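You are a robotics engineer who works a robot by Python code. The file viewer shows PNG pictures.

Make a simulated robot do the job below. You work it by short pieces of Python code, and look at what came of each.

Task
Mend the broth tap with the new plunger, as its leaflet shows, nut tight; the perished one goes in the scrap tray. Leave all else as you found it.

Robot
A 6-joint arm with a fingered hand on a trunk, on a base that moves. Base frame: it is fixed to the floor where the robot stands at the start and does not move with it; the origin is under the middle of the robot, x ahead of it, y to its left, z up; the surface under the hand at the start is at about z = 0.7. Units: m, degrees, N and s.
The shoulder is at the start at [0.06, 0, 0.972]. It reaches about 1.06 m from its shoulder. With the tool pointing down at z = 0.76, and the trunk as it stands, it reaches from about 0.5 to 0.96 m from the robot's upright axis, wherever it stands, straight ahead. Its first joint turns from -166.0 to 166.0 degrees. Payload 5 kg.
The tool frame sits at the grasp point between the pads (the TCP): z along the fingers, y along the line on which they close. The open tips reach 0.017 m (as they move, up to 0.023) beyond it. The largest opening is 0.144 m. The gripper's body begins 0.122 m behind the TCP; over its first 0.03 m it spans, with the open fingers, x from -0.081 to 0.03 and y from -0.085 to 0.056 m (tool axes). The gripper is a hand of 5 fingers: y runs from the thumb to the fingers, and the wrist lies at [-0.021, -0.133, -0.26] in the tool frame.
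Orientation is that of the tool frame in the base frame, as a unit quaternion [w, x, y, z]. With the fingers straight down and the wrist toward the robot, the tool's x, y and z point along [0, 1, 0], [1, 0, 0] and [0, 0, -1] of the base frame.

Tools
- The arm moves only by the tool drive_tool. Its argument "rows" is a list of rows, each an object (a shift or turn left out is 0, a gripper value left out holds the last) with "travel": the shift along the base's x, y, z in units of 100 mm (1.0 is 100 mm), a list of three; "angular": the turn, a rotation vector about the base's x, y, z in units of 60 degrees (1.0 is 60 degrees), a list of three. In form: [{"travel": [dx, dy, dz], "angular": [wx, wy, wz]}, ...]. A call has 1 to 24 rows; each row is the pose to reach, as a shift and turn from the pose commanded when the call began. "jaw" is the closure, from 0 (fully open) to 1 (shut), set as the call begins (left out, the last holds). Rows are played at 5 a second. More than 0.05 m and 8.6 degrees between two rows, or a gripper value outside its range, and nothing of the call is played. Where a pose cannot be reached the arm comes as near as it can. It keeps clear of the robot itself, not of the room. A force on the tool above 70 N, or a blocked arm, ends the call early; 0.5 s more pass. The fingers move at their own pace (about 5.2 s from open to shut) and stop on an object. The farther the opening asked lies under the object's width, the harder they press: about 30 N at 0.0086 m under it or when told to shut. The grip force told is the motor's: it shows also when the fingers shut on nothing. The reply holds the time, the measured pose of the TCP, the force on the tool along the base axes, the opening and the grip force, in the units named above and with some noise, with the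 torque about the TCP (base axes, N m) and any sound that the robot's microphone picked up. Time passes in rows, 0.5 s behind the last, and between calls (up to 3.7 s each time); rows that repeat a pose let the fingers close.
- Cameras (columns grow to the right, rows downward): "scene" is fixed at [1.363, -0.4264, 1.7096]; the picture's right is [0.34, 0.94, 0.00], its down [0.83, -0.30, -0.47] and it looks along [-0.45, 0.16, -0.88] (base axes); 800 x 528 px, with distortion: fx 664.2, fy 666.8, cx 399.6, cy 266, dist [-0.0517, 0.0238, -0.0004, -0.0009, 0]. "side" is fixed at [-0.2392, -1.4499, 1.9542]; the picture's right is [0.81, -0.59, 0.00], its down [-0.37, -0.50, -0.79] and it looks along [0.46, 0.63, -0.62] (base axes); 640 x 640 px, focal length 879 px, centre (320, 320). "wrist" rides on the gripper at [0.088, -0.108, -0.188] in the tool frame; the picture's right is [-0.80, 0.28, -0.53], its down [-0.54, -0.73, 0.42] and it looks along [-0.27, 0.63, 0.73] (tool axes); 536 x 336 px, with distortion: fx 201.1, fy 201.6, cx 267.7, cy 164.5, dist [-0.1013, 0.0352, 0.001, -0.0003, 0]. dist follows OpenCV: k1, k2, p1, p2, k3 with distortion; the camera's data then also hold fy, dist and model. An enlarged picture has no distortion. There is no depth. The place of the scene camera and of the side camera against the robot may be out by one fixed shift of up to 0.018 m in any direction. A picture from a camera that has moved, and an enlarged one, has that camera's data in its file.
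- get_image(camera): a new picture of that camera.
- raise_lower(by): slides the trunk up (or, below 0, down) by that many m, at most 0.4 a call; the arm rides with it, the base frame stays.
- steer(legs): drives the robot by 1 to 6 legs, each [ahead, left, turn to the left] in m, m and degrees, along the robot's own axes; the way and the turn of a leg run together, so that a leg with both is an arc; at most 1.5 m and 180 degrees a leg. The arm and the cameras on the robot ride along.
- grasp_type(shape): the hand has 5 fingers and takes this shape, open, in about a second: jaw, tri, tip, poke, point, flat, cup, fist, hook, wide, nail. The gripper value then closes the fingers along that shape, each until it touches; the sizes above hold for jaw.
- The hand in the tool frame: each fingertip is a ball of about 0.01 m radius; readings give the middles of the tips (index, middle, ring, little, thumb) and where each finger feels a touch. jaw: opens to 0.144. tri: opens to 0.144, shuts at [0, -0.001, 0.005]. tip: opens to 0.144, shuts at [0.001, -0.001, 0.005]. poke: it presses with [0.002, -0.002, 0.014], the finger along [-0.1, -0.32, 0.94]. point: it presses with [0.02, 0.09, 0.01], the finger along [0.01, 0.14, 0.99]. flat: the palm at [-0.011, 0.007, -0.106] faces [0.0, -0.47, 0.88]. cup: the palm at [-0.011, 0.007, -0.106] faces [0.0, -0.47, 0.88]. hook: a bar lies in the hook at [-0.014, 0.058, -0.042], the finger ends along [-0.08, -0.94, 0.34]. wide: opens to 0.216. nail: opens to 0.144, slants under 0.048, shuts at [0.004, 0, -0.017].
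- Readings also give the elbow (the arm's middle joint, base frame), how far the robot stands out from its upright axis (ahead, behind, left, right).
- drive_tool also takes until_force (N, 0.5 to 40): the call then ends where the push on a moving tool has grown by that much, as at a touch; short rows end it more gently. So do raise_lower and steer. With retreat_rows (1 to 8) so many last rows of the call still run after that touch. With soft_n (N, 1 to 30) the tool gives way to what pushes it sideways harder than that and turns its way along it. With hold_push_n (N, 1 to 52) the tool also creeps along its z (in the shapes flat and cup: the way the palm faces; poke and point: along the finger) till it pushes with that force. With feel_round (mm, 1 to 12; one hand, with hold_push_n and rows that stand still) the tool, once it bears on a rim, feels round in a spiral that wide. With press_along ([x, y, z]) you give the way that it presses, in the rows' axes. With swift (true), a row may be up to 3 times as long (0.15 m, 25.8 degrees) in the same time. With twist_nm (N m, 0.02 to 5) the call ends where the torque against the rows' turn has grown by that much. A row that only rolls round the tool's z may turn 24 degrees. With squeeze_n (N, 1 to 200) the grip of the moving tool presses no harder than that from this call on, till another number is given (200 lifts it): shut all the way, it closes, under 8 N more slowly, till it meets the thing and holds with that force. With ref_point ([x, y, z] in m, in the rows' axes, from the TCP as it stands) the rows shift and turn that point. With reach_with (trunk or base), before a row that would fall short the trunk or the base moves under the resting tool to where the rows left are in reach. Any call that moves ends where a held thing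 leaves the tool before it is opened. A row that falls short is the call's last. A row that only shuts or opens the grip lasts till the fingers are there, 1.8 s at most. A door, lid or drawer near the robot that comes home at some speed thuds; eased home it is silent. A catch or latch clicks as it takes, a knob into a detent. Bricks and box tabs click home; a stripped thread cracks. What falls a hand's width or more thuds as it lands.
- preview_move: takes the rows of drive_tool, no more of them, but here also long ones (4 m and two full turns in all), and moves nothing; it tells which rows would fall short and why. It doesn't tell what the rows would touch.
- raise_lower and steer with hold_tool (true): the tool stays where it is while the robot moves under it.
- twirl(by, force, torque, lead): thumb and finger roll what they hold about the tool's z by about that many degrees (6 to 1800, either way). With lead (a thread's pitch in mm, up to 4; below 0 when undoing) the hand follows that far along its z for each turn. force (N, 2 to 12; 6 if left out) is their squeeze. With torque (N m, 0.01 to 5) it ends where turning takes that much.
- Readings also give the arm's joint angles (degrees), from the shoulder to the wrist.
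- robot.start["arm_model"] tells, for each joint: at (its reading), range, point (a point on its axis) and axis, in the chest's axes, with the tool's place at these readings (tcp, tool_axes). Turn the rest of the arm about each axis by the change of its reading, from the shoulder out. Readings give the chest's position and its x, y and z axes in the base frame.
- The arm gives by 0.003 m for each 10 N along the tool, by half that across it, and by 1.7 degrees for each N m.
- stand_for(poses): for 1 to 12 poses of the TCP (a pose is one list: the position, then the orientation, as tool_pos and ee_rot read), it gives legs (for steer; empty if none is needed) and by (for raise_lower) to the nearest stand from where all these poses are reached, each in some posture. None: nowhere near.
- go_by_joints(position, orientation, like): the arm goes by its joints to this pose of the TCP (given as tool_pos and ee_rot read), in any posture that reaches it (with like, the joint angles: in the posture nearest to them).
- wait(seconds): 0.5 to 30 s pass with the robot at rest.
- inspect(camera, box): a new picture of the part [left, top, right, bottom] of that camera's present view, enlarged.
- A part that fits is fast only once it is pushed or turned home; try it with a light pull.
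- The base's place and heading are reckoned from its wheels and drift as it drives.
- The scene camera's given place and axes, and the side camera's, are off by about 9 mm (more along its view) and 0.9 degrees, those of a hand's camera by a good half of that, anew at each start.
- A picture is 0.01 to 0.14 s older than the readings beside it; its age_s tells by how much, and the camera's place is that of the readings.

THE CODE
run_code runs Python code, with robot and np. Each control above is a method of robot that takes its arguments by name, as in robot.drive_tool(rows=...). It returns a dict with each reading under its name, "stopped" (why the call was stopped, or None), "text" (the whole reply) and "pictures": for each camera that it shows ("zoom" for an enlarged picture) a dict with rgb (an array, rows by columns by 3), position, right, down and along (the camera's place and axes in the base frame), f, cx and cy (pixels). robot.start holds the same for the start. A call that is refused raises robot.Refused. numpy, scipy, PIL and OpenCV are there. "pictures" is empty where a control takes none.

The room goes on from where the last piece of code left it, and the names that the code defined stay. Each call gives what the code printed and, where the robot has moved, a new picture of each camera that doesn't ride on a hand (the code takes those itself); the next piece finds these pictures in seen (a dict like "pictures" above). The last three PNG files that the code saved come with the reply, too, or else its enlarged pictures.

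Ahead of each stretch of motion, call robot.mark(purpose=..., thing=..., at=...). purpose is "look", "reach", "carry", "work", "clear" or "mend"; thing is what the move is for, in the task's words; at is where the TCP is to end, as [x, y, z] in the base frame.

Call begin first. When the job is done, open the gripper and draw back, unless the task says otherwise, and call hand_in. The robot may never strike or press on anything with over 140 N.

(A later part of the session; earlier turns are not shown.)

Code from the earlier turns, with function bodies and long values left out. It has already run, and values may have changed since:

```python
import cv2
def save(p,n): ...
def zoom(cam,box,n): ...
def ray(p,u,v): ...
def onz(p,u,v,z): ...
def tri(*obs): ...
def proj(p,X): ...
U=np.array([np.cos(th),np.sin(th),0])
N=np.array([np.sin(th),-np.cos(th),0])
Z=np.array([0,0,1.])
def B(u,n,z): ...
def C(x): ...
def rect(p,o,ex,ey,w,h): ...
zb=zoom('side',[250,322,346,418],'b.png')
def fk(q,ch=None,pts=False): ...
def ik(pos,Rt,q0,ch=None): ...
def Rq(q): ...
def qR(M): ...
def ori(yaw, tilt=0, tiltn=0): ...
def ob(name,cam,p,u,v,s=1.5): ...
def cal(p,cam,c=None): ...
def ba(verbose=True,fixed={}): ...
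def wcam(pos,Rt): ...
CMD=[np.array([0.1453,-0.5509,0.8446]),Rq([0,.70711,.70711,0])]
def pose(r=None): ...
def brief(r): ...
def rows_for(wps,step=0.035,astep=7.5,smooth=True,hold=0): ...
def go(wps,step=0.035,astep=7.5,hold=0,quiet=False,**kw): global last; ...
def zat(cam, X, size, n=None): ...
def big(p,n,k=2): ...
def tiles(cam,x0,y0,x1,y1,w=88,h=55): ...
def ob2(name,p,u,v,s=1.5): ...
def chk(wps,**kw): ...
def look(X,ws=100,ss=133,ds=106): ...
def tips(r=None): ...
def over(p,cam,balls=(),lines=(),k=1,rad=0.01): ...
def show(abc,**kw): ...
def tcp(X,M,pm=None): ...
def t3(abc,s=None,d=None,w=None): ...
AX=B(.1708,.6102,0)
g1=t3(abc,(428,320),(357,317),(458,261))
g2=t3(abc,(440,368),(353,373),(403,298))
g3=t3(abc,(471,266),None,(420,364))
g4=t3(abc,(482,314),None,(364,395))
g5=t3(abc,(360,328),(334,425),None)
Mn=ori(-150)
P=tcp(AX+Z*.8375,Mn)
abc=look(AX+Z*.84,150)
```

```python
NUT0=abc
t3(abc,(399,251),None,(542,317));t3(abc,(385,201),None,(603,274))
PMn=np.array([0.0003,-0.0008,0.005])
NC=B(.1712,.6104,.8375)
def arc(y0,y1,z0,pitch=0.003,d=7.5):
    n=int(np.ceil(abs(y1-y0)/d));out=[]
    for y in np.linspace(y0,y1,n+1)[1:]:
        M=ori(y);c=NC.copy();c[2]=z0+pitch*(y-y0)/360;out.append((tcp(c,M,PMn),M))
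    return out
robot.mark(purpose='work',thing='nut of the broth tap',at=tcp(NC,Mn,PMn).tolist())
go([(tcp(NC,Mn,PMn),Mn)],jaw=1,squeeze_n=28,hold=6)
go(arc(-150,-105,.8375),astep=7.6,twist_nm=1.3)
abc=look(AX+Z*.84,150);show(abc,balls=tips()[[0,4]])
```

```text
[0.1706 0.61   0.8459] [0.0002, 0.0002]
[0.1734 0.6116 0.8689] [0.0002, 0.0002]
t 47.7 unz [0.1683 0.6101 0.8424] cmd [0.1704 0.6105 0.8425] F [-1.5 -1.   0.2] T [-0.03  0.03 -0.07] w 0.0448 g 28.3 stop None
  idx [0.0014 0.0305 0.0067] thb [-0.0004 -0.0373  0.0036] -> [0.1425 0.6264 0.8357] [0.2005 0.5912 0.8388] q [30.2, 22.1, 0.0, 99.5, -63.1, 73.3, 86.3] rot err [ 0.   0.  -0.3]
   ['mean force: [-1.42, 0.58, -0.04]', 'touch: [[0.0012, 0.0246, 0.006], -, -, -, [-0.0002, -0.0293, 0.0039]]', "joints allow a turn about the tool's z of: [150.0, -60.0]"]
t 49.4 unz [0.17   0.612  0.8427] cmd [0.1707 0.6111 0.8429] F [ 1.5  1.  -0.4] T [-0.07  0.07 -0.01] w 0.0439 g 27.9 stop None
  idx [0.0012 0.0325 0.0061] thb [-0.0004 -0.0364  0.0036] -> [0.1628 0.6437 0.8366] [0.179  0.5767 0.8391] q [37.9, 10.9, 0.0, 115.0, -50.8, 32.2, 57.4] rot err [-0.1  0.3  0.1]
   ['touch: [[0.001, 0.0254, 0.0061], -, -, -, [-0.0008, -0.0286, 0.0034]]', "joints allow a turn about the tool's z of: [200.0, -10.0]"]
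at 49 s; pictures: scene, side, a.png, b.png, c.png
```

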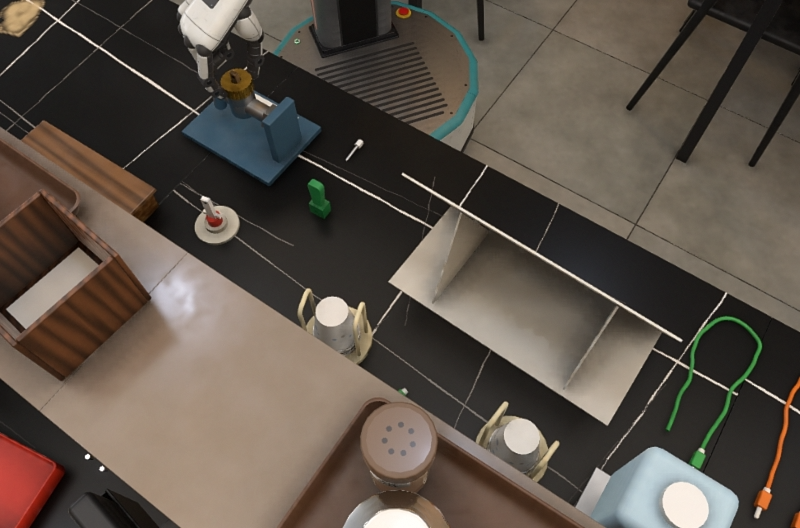

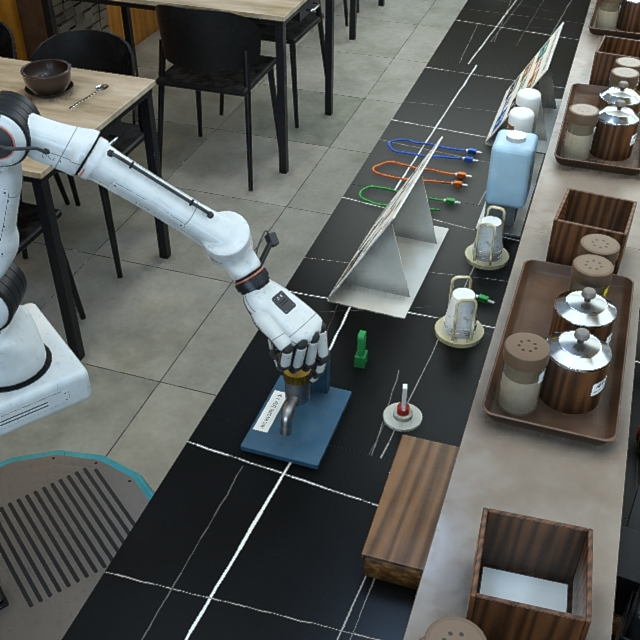

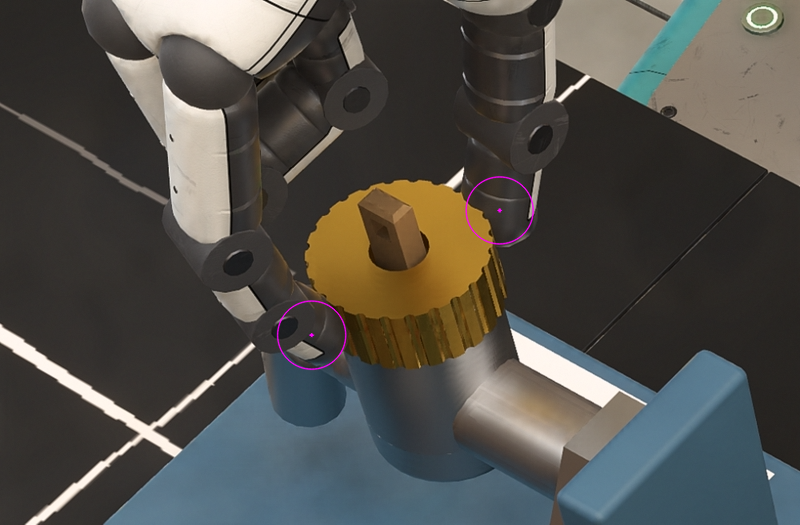

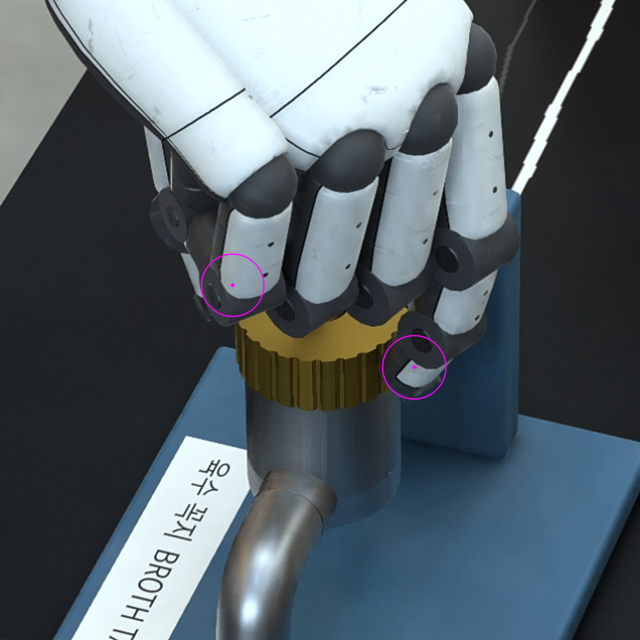

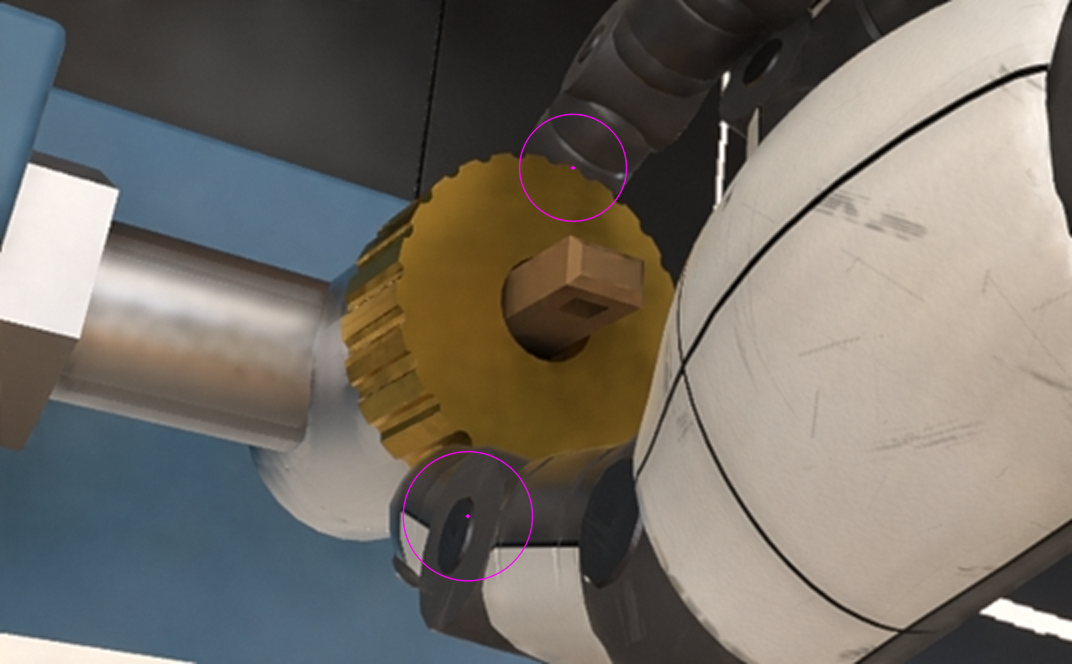

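```python
go(arc(-105,-30,.8379),astep=7.6,twist_nm=1.0,squeeze_n=14)
abc=look(AX+Z*.84,150);show(abc,balls=tips()[[0,4]])
```

```text
t 51.9 unz [0.1723 0.6125 0.843 ] cmd [0.1717 0.6111 0.8435] F [ 4.1 -2.5  0.1] T [ 0.07 -0.01 -0.02] w 0.0456 g 14.4 stop None
  idx [-0.0007  0.0313  0.0063] thb [ 0.0008 -0.0359  0.004 ] -> [0.1991 0.6288 0.8369] [0.1416 0.5939 0.8388] q [55.3, 20.4, 0.0, 101.9, 31.1, 55.3, -104.2] rot err [-0.   0.4  0.1]
   ['touch: [[0.0002, 0.0254, 0.006], -, -, -, [-0.0003, -0.0275, 0.0034]]', "joints allow a turn about the tool's z of: [30.0, -70.0]"]
at 52 s; pictures: scene, side, a.png, b.png, c.png
```

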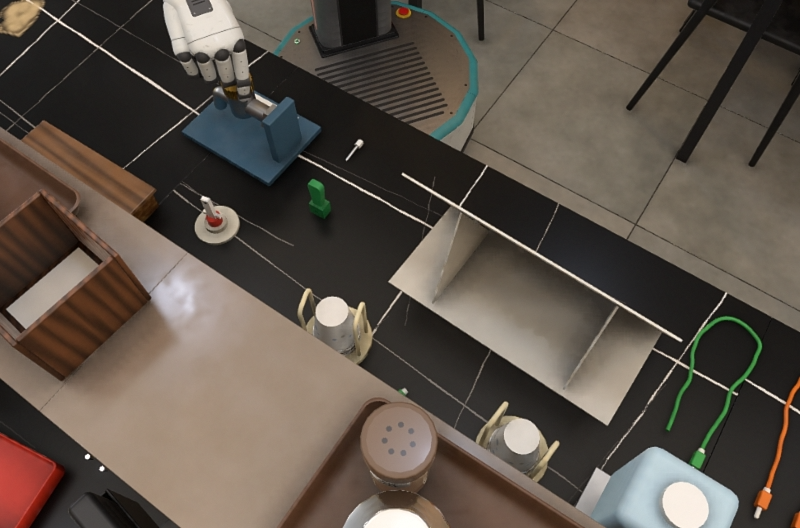

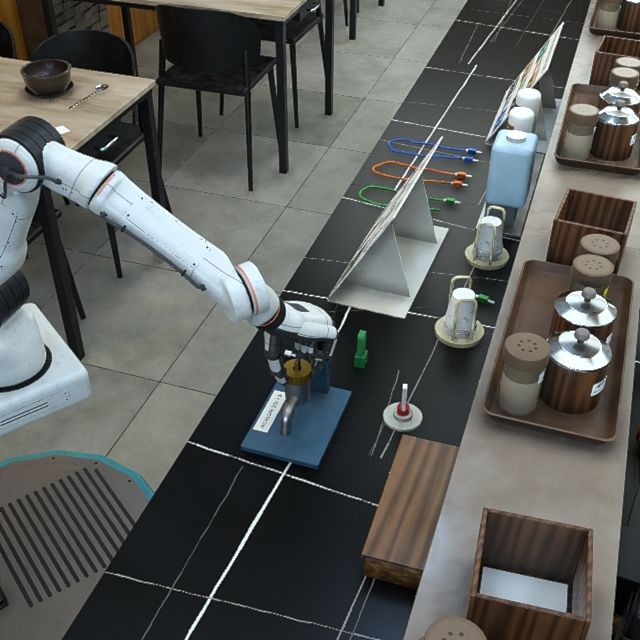

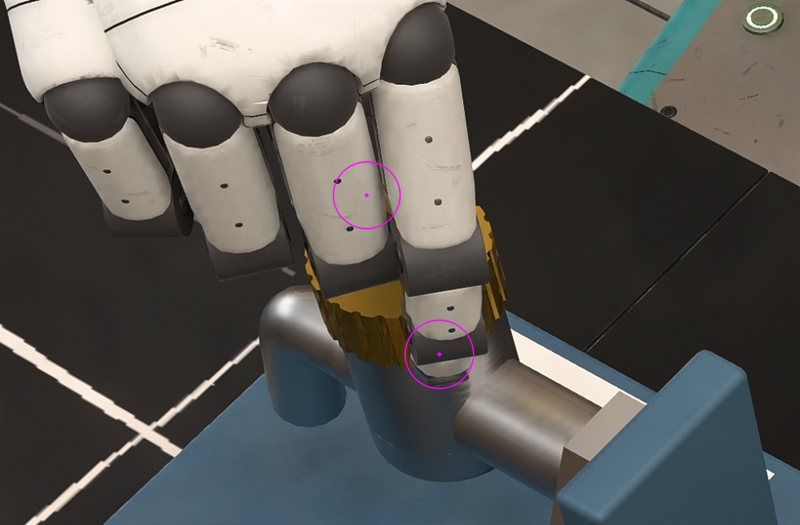

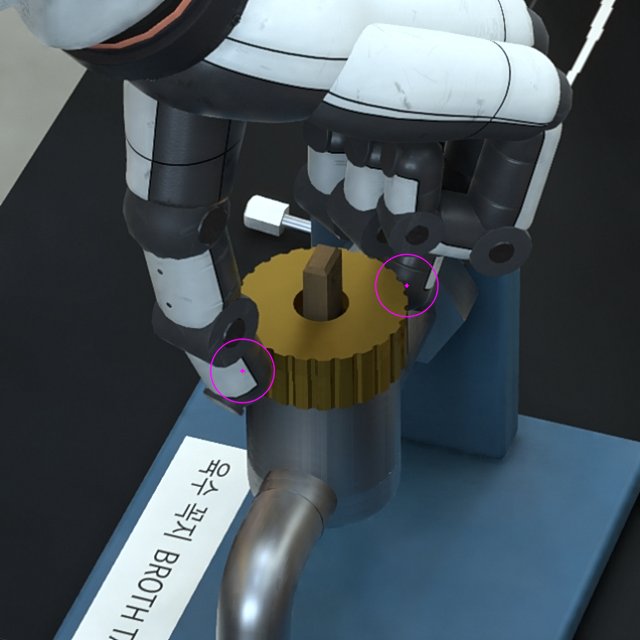

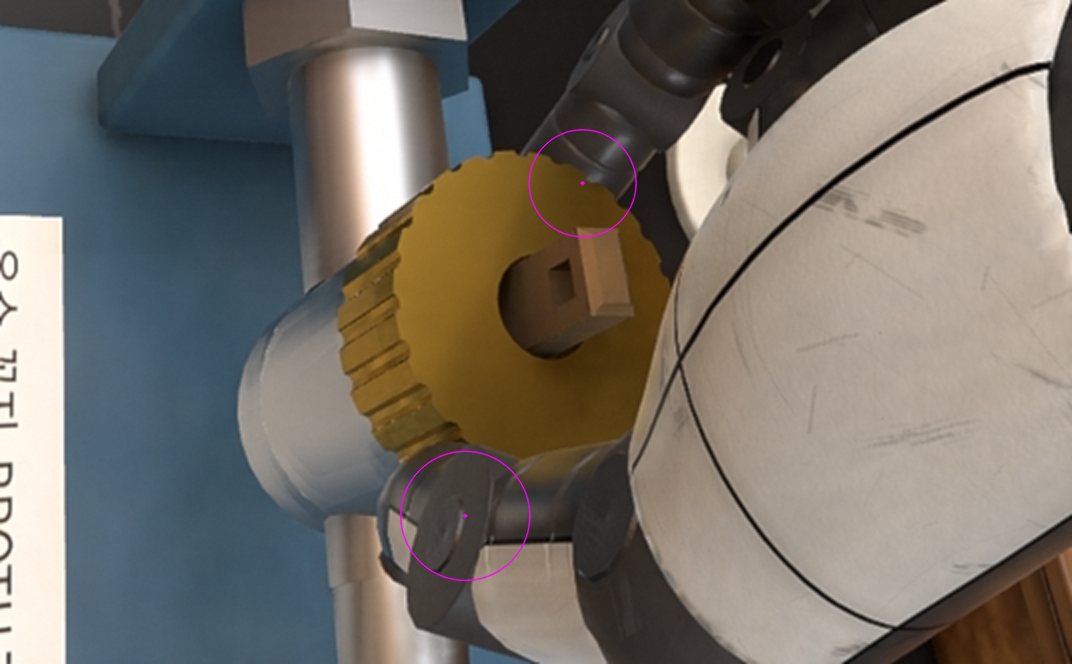

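```python
def nutz(p):
    # height of the nut's lower edge from a side enlargement
    q=cal(p,'side');im=np.asarray(p['rgb']).astype(np.float32);s=im[...,0]-im[...,2];zs=np.arange(.815,.845,.0001);res=[]
    o=q['position'];a0=np.arctan2(*(o-AX)[[1,0]])
    for a in a0+np.radians(np.arange(-35,-6,1.0)):
        X=AX+0.0268*np.array([np.cos(a),np.sin(a),0])+zs[:,None]*Z;uv=proj(q,X).astype(np.float32)
        res.append(cv2.remap(s,uv[:,0][None],uv[:,1][None],cv2.INTER_LINEAR)[0])
    m=np.mean(res,0);h=(m[:20].mean()+np.percentile(m,85))/2
    return zs[np.argmax(m>h)]
print(nutz(zb),nutz(NUT0[1]),nutz(abc[1]))
```

```text
0.8254999999999988 0.8255999999999988 0.8262999999999987
at 52 s; pictures: none, as the robot has not moved
```

```python
last=robot.twirl(by=-720,force=8,lead=-2.3);CMD[:]=pose();print(last['text'])
abc=look(AX+Z*.84,150);show(abc,balls=tips()[[0,4]]);print(nutz(abc[1]))
```

```text
t: 117.5
tool_pos: [0.4917, -0.3993, 0.8469]
ee_rot: [0.002, 0.298, 0.955, 0.001]
contact_force: [0.7, 0.1, 0.2]
mean force: [0.06, -0.22, -0.3]
torque: [0.0, -0.02, 0.02]
width: 0.0592
grip_force: 0.1
shape: tip
fingertips: [[-0.0007, 0.0391, 0.0057], [-0.0116, -0.0066, -0.0673], [-0.0356, -0.0098, -0.0801], [-0.0509, -0.0106, -0.0905], [0.0001, -0.0414, 0.0042]]
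joint angles: [54.5, 37.4, 0.0, 75.2, 4.2, 100.0, -149.9]
elbow: [0.2025, -0.1983, 1.2284]
trunk travel left (down, up): [-0.381, 0.209]
robot x, y, heading: [-0.0003, 0.0007, 0.2]
stands out: [0.583, 0.319, 0.319, 0.585]
chest position: [0.0, -0.0007, 0.9713]
chest axes: [[1.0, 0.0, -0.0008], [0.0, 1.0, 0.0011], [0.0008, -0.0011, 1.0]]
fingers rolled: -410.0
strokes: 7
0.8288999999999984
at 118 s; pictures: scene, side, a.png, b.png, c.png
```

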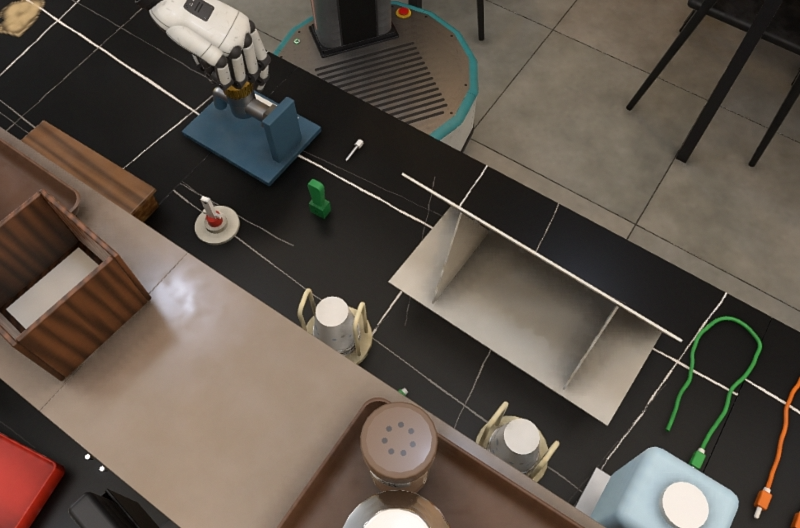

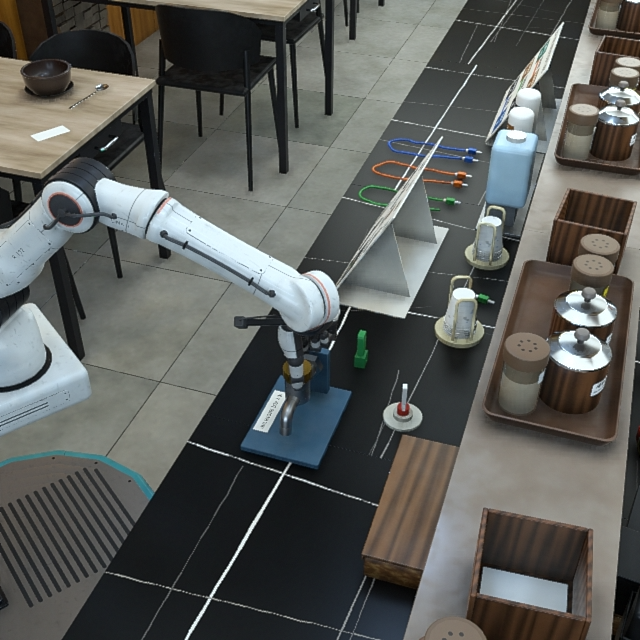

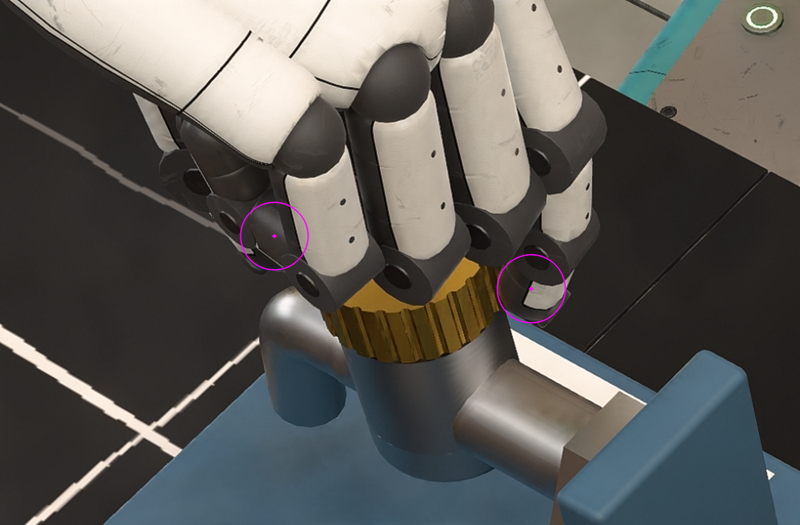

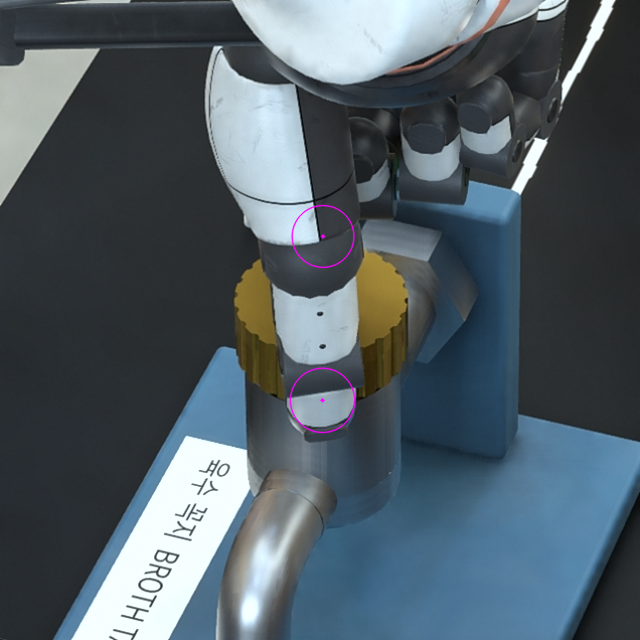

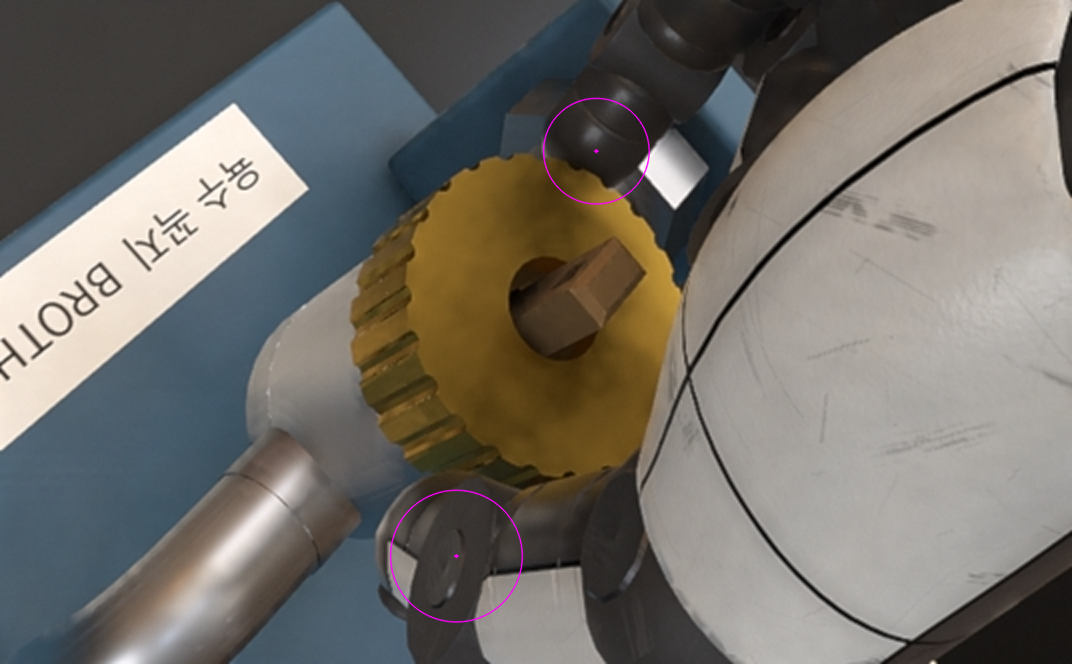

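```python
NT=B(.1712,.6105,0)
def roll(y0,y1,z0,z1,d=12,**kw):
    n=int(np.ceil(abs(y1-y0)/d))
    return go([(NT+Z*z,ori(y)) for y,z in zip(np.linspace(y0,y1,n+1)[1:],np.linspace(z0,z1,n+1)[1:])],astep=d+0.3,**kw)
def yaw(): y=CMD[1][:,1]; return np.degrees(np.arctan2(-y@N,y@U))
print(yaw(),C(CMD[0]))
try:
    roll(yaw(),-180,CMD[0][2],.845,d=14,jaw=0.52)
except robot.Refused as e:
    print(e);roll(yaw(),-180,CMD[0][2],.845,d=8.2,jaw=0.52)
go([(CMD[0],None)],jaw=1,squeeze_n=12)
roll(-180,16,.845,.8463,d=8.2,twist_nm=0.8)
go([(CMD[0]+Z*0.008,None)],step=0.002,until_force=4)
abc=look(AX+Z*.84,150);show(abc,balls=tips()[[0,4]]);print(nutz(abc[1]))
```

```text
20.140068650432422 [0.1716 0.6097 0.8469]
t 121.5 unz [0.1723 0.6117 0.8466] cmd [0.1712 0.6105 0.845 ] F [-0.9  0.2 -0.1] T [-0.01  0.01 -0.01] w 0.0683 g 0.1 stop None
  idx [0.0005 0.0444 0.0061] thb [ 0.0002 -0.0463  0.0038] -> [0.1279 0.612  0.8404] [0.2186 0.6121 0.8429] q [30.1, 32.5, 0.0, 83.1, -64.1, 100.1, 94.0] rot err [-0.2  0.1 -0.2]
   ["joints allow a turn about the tool's z of: [120.0, -90.0]"]
t 123.0 unz [0.1716 0.6106 0.845 ] cmd [0.1712 0.6105 0.845 ] F [-1.1  0.6  0. ] T [-0.   -0.03 -0.03] w 0.0502 g 12.1 stop None
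  idx [-0.0001  0.0347  0.006 ] thb [ 0.0003 -0.0364  0.0039] -> [0.1369 0.6104 0.839 ] [0.208  0.6109 0.8411] q [30.1, 32.6, 0.0, 83.1, -64.0, 100.1, 93.6] rot err [ 0.2  0.  -0.1]
   ['mean force: [-0.53, -0.38, 0.24]', 'touch: [[0.0009, 0.0289, 0.006], -, -, -, [0.0, -0.0269, 0.0039]]', "joints allow a turn about the tool's z of: [120.0, -90.0]"]
t 128.5 unz [0.1715 0.6108 0.8458] cmd [0.1712 0.6105 0.8463] F [-0.1 -0.4  0.5] T [-0.04 -0.03 -0.04] w 0.0485 g 12.1 stop None
  idx [-0.0001  0.0347  0.006 ] thb [ 0.0003 -0.0364  0.0039] -> [0.2049 0.6014 0.8399] [0.1364 0.6206 0.8418] q [54.9, 35.7, 0.0, 78.0, 7.3, 95.8, -146.2] rot err [-0.5  0.2  0. ]
   ['touch: [[0.0006, 0.028, 0.0056], -, -, -, [-0.0003, -0.0275, 0.004]]', "joints allow a turn about the tool's z of: [80.0, -20.0]"]
t 129.5 unz [0.1716 0.6107 0.8459] cmd [0.1716 0.6107 0.8459] F [ 0.8 -0.3 -0.7] T [ 0.   -0.07 -0.03] w 0.0478 g 11.8 stop stopped in row 3: the force on the tool changed by as much as was asked; the commanded pose now lies on the row's line, as far along as the tool got
  idx [-0.0001  0.0347  0.006 ] thb [ 0.0003 -0.0364  0.0039] -> [0.2051 0.6013 0.8399] [0.1366 0.6204 0.842 ] q [54.8, 35.8, 0.0, 77.7, 7.0, 96.0, -145.8] rot err [0. 0. 0.]
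   ['touch: [[0.0005, 0.0279, 0.0065], -, -, -, [0.0005, -0.0273, 0.0041]]', "joints allow a turn about the tool's z of: [80.0, -20.0]", "stopped in row 3: the force on the tool changed by as much as was asked; the commanded pose now lies on the row's line, as far along as the tool got"]
0.8169999999999997
at 130 s; pictures: scene, side, a.png, b.png, c.png
```

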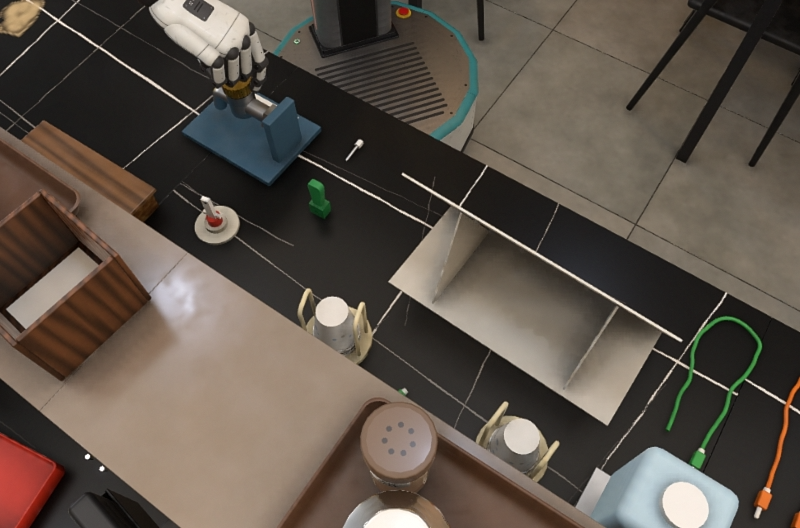

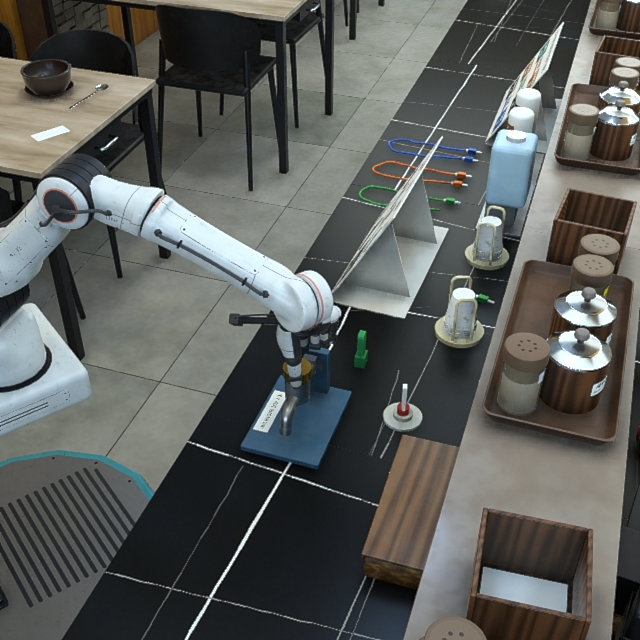

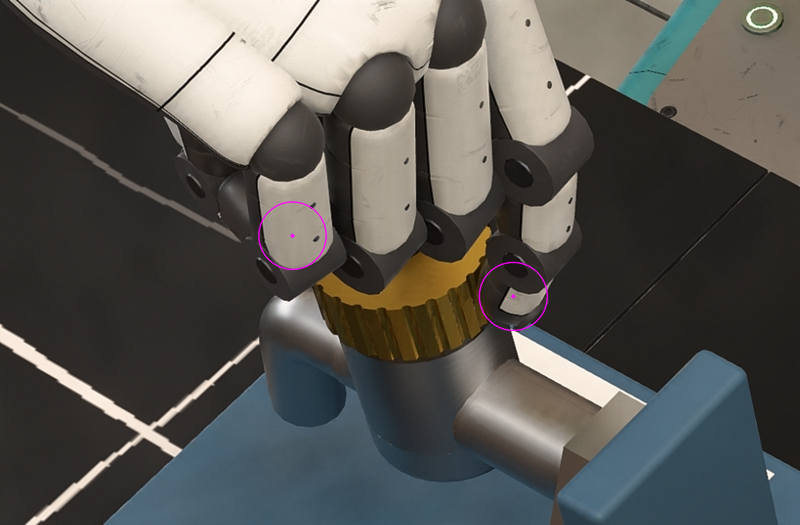

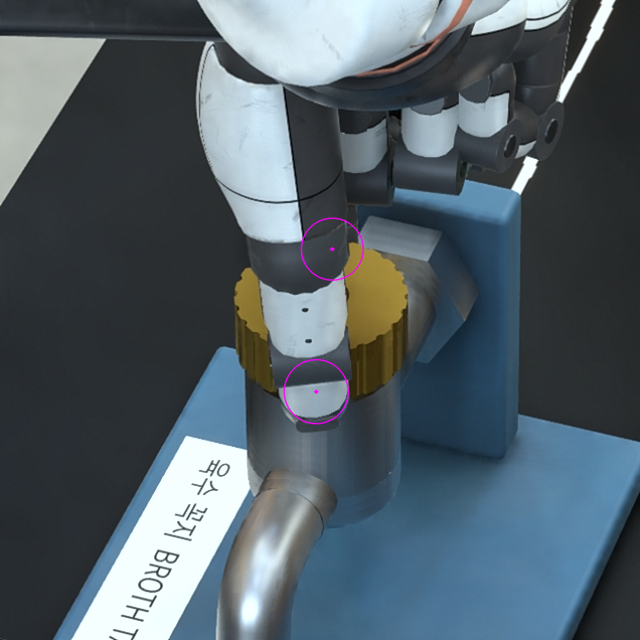

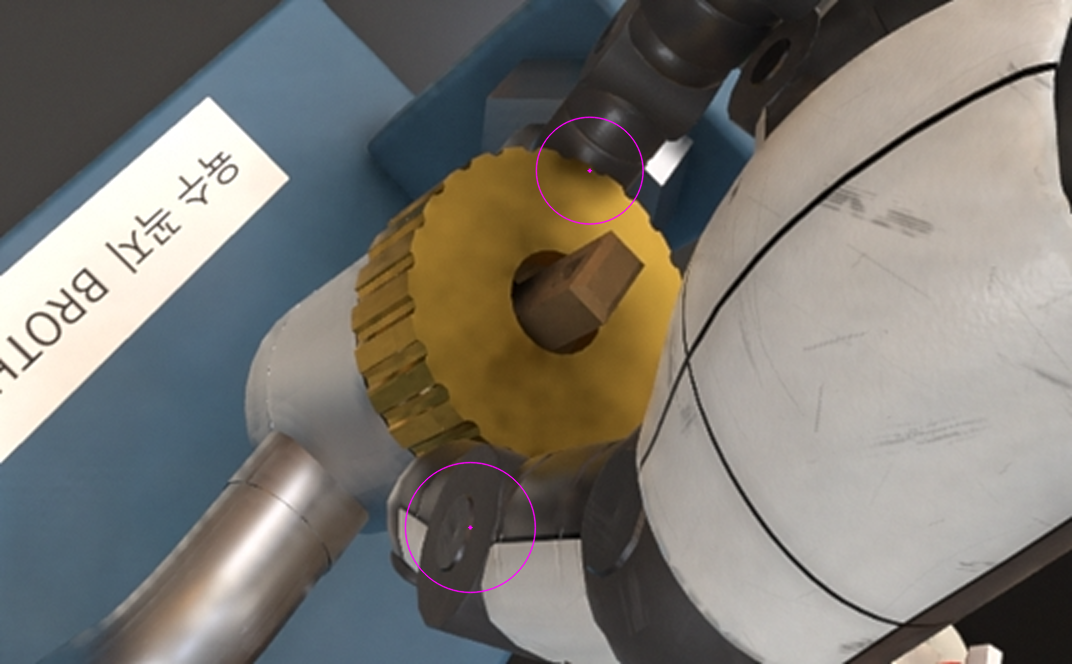

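```python
def nutz2(p,cam='scene',rng=(-25,15)):
    q=cal(p,cam);im=np.asarray(p['rgb']).astype(np.float32)+4;s=(im[...,0]-im[...,2])/(im[...,0]+im[...,2]);zs=np.arange(.818,.845,.0001);res=[]
    a0=np.arctan2(*(q['position']-AX)[[1,0]])
    for a in a0+np.radians(np.arange(*rng,1.0)):
        X=AX+0.0268*np.array([np.cos(a),np.sin(a),0])+zs[:,None]*Z;uv=proj(q,X).astype(np.float32)
        res.append(cv2.remap(s,uv[:,0][None],uv[:,1][None],cv2.INTER_LINEAR)[0])
    m=np.mean(res,0);h=(m[:20].mean()+np.percentile(m,90))/2
    return round(zs[np.argmax(m>h)],4)
print('tight',nutz2(NUT0[0]),'now',nutz2(abc[0]))
TURN=726
def unscrew():
    global TURN,abc
    z=CMD[0][2]
    go([(CMD[0],None)],jaw=0.53,quiet=True)
    roll(yaw(),-180,z,z,d=14,quiet=True)
    go([(CMD[0],None)],jaw=1,squeeze_n=12,quiet=True)
    r=roll(-180,16,z,z+.0013,d=8.2,twist_nm=0.8);TURN+=196
    r=go([(CMD[0]+Z*0.008,None)],step=0.002,until_force=4)
    abc=look(AX+Z*.84,150);print(TURN,nutz2(abc[0]))
    return not r['stopped']
free=unscrew()
```

```text
tight 0.8261 now 0.8292
t 142.1 unz [0.1707 0.6104 0.8473] cmd [0.1712 0.6105 0.8472] F [ 2.5 -0.1 -0.6] T [-0.   -0.01 -0.04] w 0.0458 g 11.9 stop None
  idx [0.0003 0.0345 0.0062] thb [ 0.0009 -0.0351  0.0045] -> [0.2037 0.6004 0.8411] [0.1367 0.6193 0.8428] q [54.8, 36.1, 0.0, 77.1, 6.3, 96.9, -146.0] rot err [ 0.1 -0.1  0.3]
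   ['touch: [[0.0003, 0.0267, 0.006], -, -, -, [-0.0001, -0.0253, 0.0034]]', "joints allow a turn about the tool's z of: [80.0, -20.0]"]
t 143.2 unz [0.1712 0.6104 0.8474] cmd [0.1712 0.6104 0.8474] F [0.7 0.7 0.2] T [-0.02 -0.09 -0.04] w 0.0452 g 12.1 stop stopped in row 3: the force on the tool changed by as much as was asked; the commanded pose now lies on the row's line, as far along as the tool got
  idx [0.0003 0.0345 0.0062] thb [-0.0001 -0.035   0.0047] -> [0.2042 0.6005 0.8412] [0.1375 0.6201 0.8427] q [54.7, 36.2, 0.0, 77.0, 6.2, 96.9, -145.7] rot err [0. 0. 0.]
   ['touch: [[-0.0002, 0.0269, 0.006], -, -, -, [0.0, -0.0258, 0.0056]]', "joints allow a turn about the tool's z of: [80.0, -20.0]", "stopped in row 3: the force on the tool changed by as much as was asked; the commanded pose now lies on the row's line, as far along as the tool got"]
922 0.8308
at 143 s; pictures: scene, side, a.png, b.png, c.png
```

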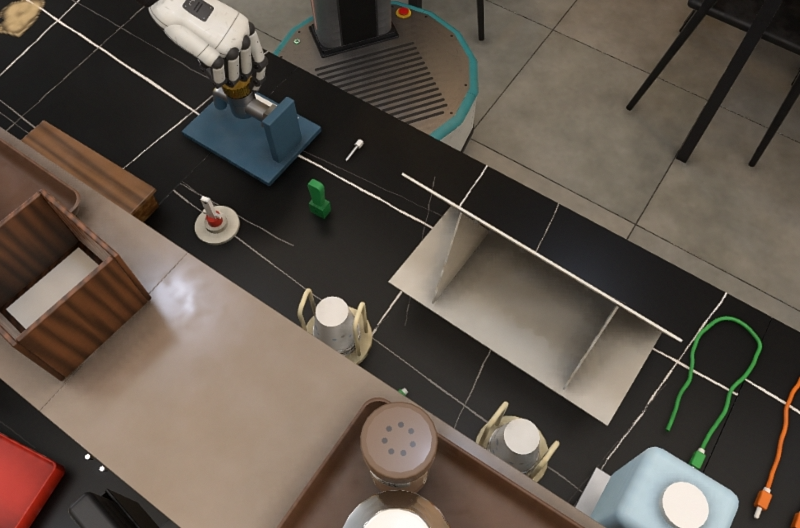

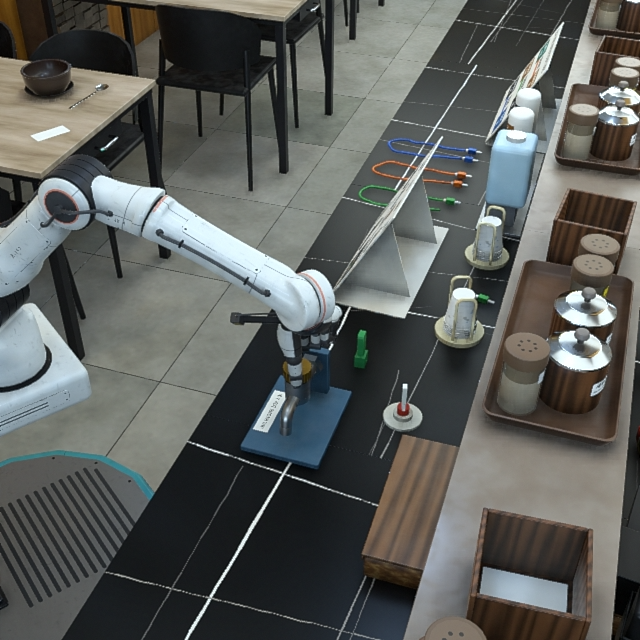

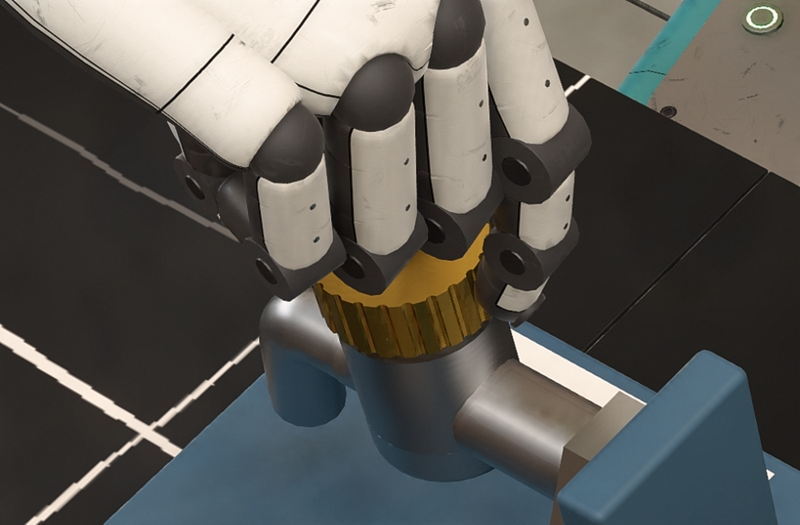

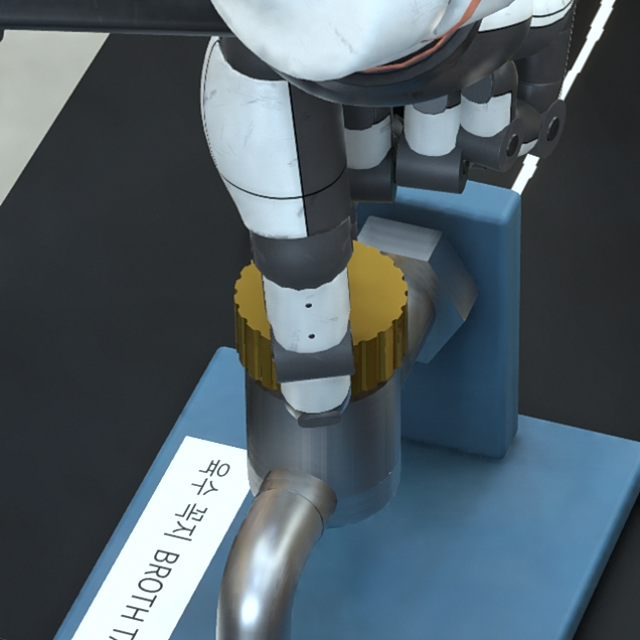

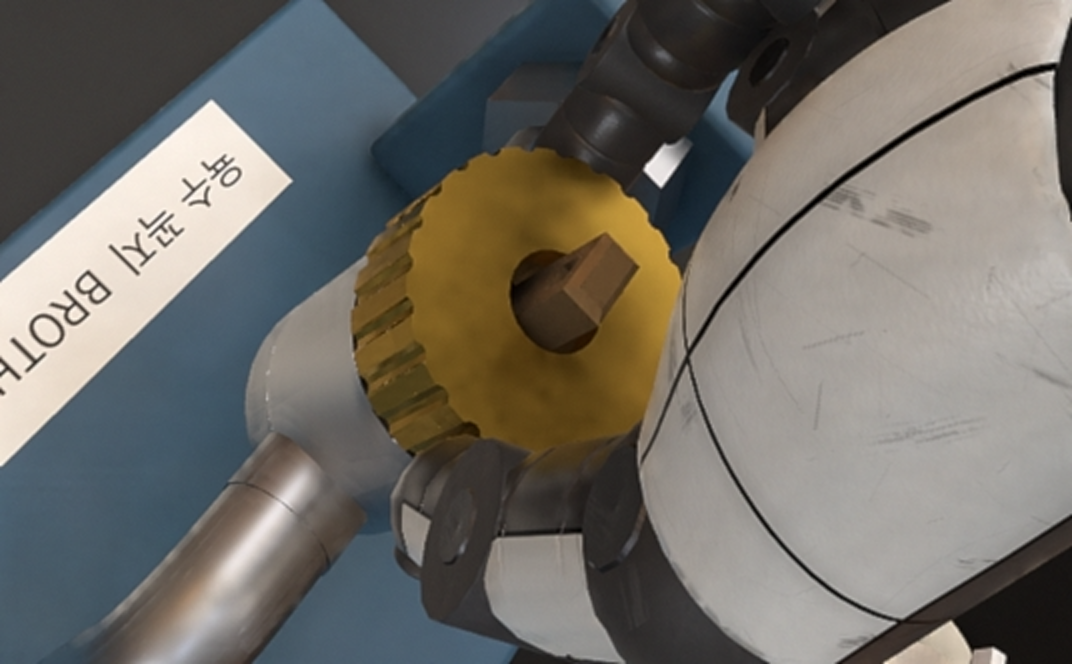

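```python
for i in range(2):
    free=unscrew()
    if free: break
print(free)
```

```text
t 156.6 unz [0.1702 0.612  0.8485] cmd [0.1712 0.6105 0.8487] F [ 0.8 -0.9 -0.8] T [ 0.02 -0.02  0.02] w 0.0477 g 12.3 stop None
  idx [-0.0005  0.0345  0.0053] thb [-0.0004 -0.0351  0.0039] -> [0.2035 0.6027 0.8434] [0.1367 0.6224 0.8444] q [54.9, 36.0, 0.0, 77.1, 6.5, 97.1, -146.5] rot err [-0.1  0.4  0.5]
   ['touch: [[0.0023, 0.0283, 0.0057], -, -, -, [-0.0004, -0.0276, 0.0037]]', "joints allow a turn about the tool's z of: [80.0, -20.0]"]
t 158.6 unz [0.172  0.6096 0.8564] cmd [0.1712 0.6105 0.8567] F [ 0.6  0.8 -2.4] T [ 0.   -0.02  0.01] w 0.0477 g 11.9 stop None
  idx [-0.0005  0.0345  0.0053] thb [-0.0004 -0.0351  0.0039] -> [0.2053 0.6005 0.8513] [0.1385 0.6198 0.8523] q [54.8, 35.7, 0.0, 76.5, 5.9, 98.2, -146.0] rot err [0.3 0.2 0.2]
   ['touch: [[0.0018, 0.0276, 0.0062], -, -, -, [-0.0007, -0.0273, 0.0044]]', "joints allow a turn about the tool's z of: [80.0, -20.0]"]
1118 0.8399
True
at 159 s; pictures: scene, side, a.png, b.png, c.png
```

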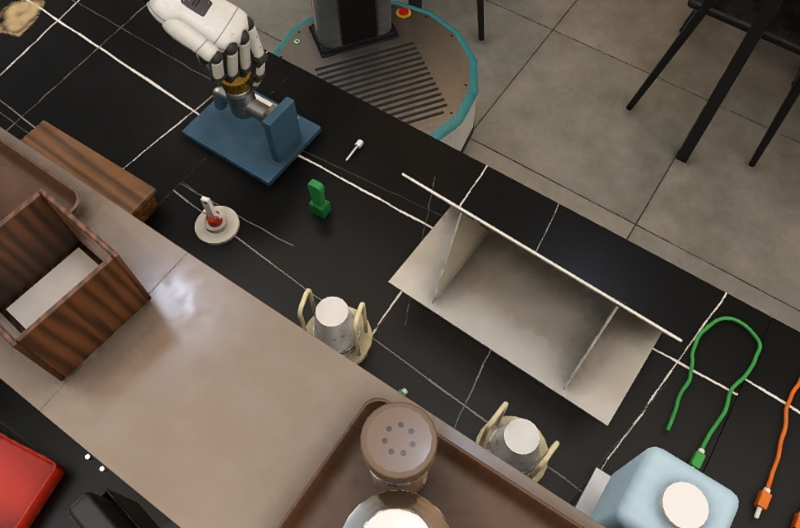

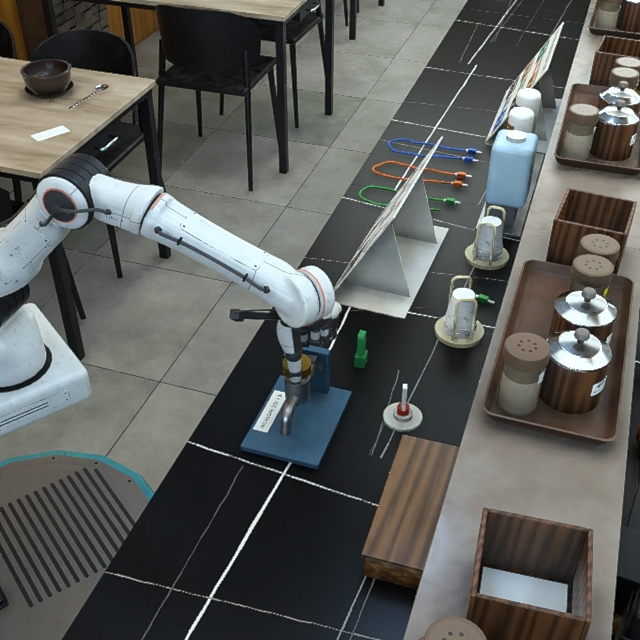

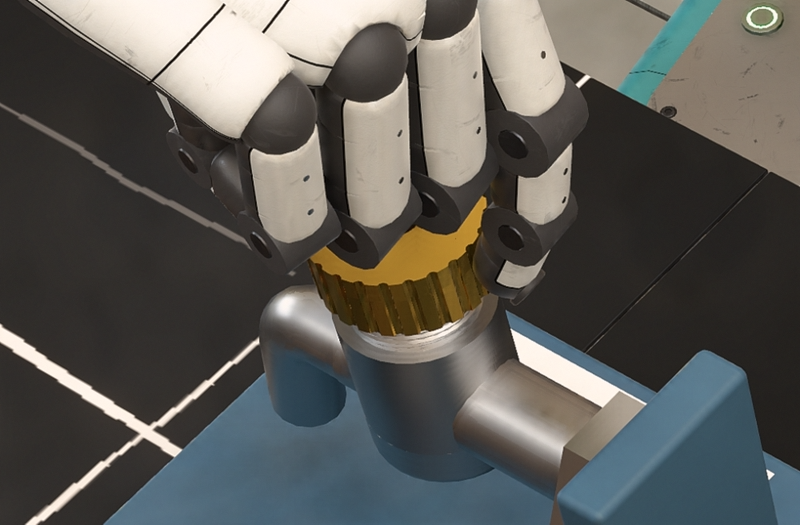

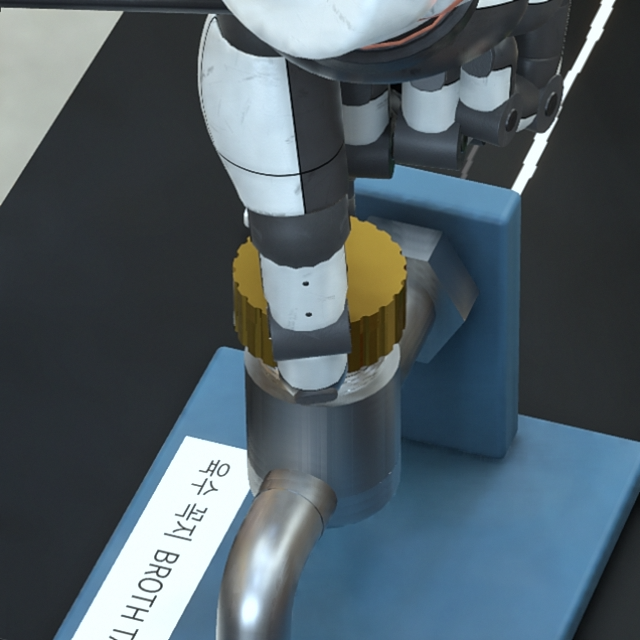

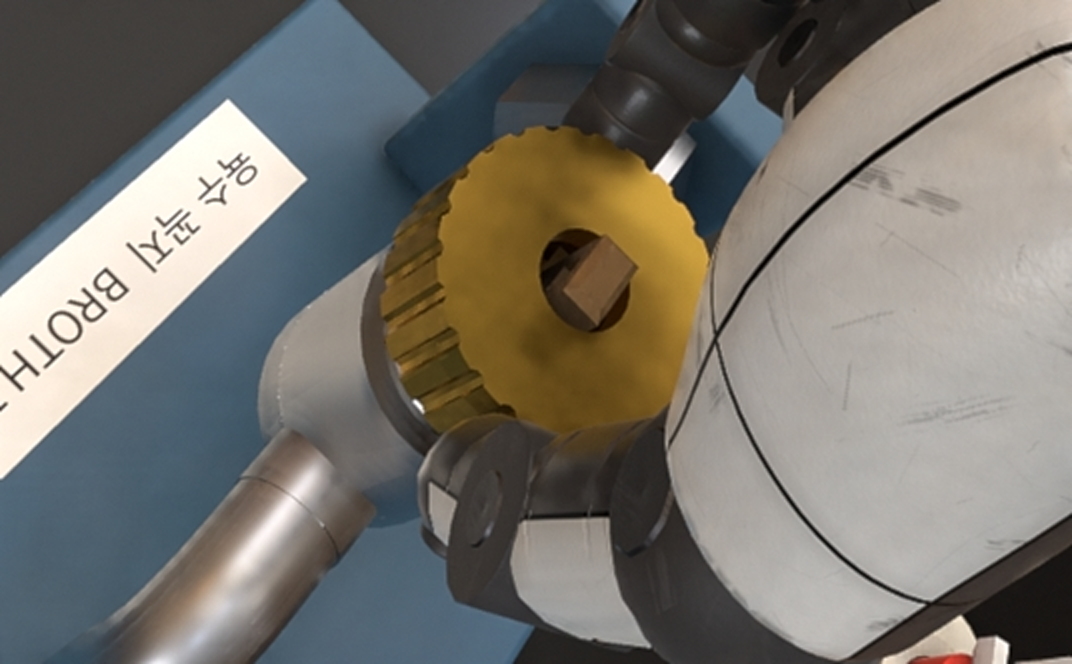

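```python
P=B(-.02,.60,.7175);M4=ori(-40)
robot.mark(purpose='carry',thing='nut of the broth tap',at=P.tolist())
go([(NT+Z*.90,None,0.008),(B(.13,.608,.905),ori(5)),(B(.03,.602,.86),ori(-22)),(P+Z*0.06,M4),(P+Z*0.025,M4,0.02),(P+Z*0.006,M4,0.008)],step=0.03)
go([(P-Z*0.005,None)],step=0.002,until_force=2.5)
abc=look(B(-.02,.60,.715),150);show(abc)
```

```text
t 162.7 unz [-0.0197  0.6003  0.7241] cmd [-0.02    0.6     0.7235] F [-1.   0.3 -2. ] T [0.   0.   0.01] w 0.0478 g 12.4 stop None
  idx [-0.0005  0.0345  0.0053] thb [ 0.0007 -0.0352  0.0039] -> [0.0066 0.6226 0.7187] [-0.0465  0.5774  0.7203] q [75.1, 31.1, 0.0, 105.0, 40.4, 51.8, -124.7] rot err [ 0.1 -0.1  0.5]
   ['touch: [[0.0019, 0.0281, 0.0067], -, -, -, [-0.0006, -0.0272, 0.0035]]', "joints allow a turn about the tool's z of: [50.0, -60.0]"]
t 164.3 unz [-0.0206  0.5997  0.7185] cmd [-0.0206  0.5997  0.7185] F [-0.2 -0.2 -2. ] T [-0.01 -0.02 -0.02] w 0.048 g 11.5 stop stopped in row 6: the force on the tool changed by as much as was asked; the commanded pose now lies on the row's line, as far along as the tool got
  idx [0.0004 0.0337 0.0059] thb [ 0.0007 -0.0352  0.0039] -> [0.0055 0.6211 0.7126] [-0.0471  0.5766  0.7146] q [75.2, 31.6, 0.0, 105.4, 41.6, 50.9, -125.2] rot err [0. 0. 0.]
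   ['touch: [[0.0022, 0.0276, 0.0062], -, -, -, [-0.001, -0.0267, 0.0046]]', "joints allow a turn about the tool's z of: [50.0, -60.0]", "stopped in row 6: the force on the tool changed by as much as was asked; the commanded pose now lies on the row's line, as far along as the tool got"]
at 164 s; pictures: scene, side, a.png, b.png, c.png
```

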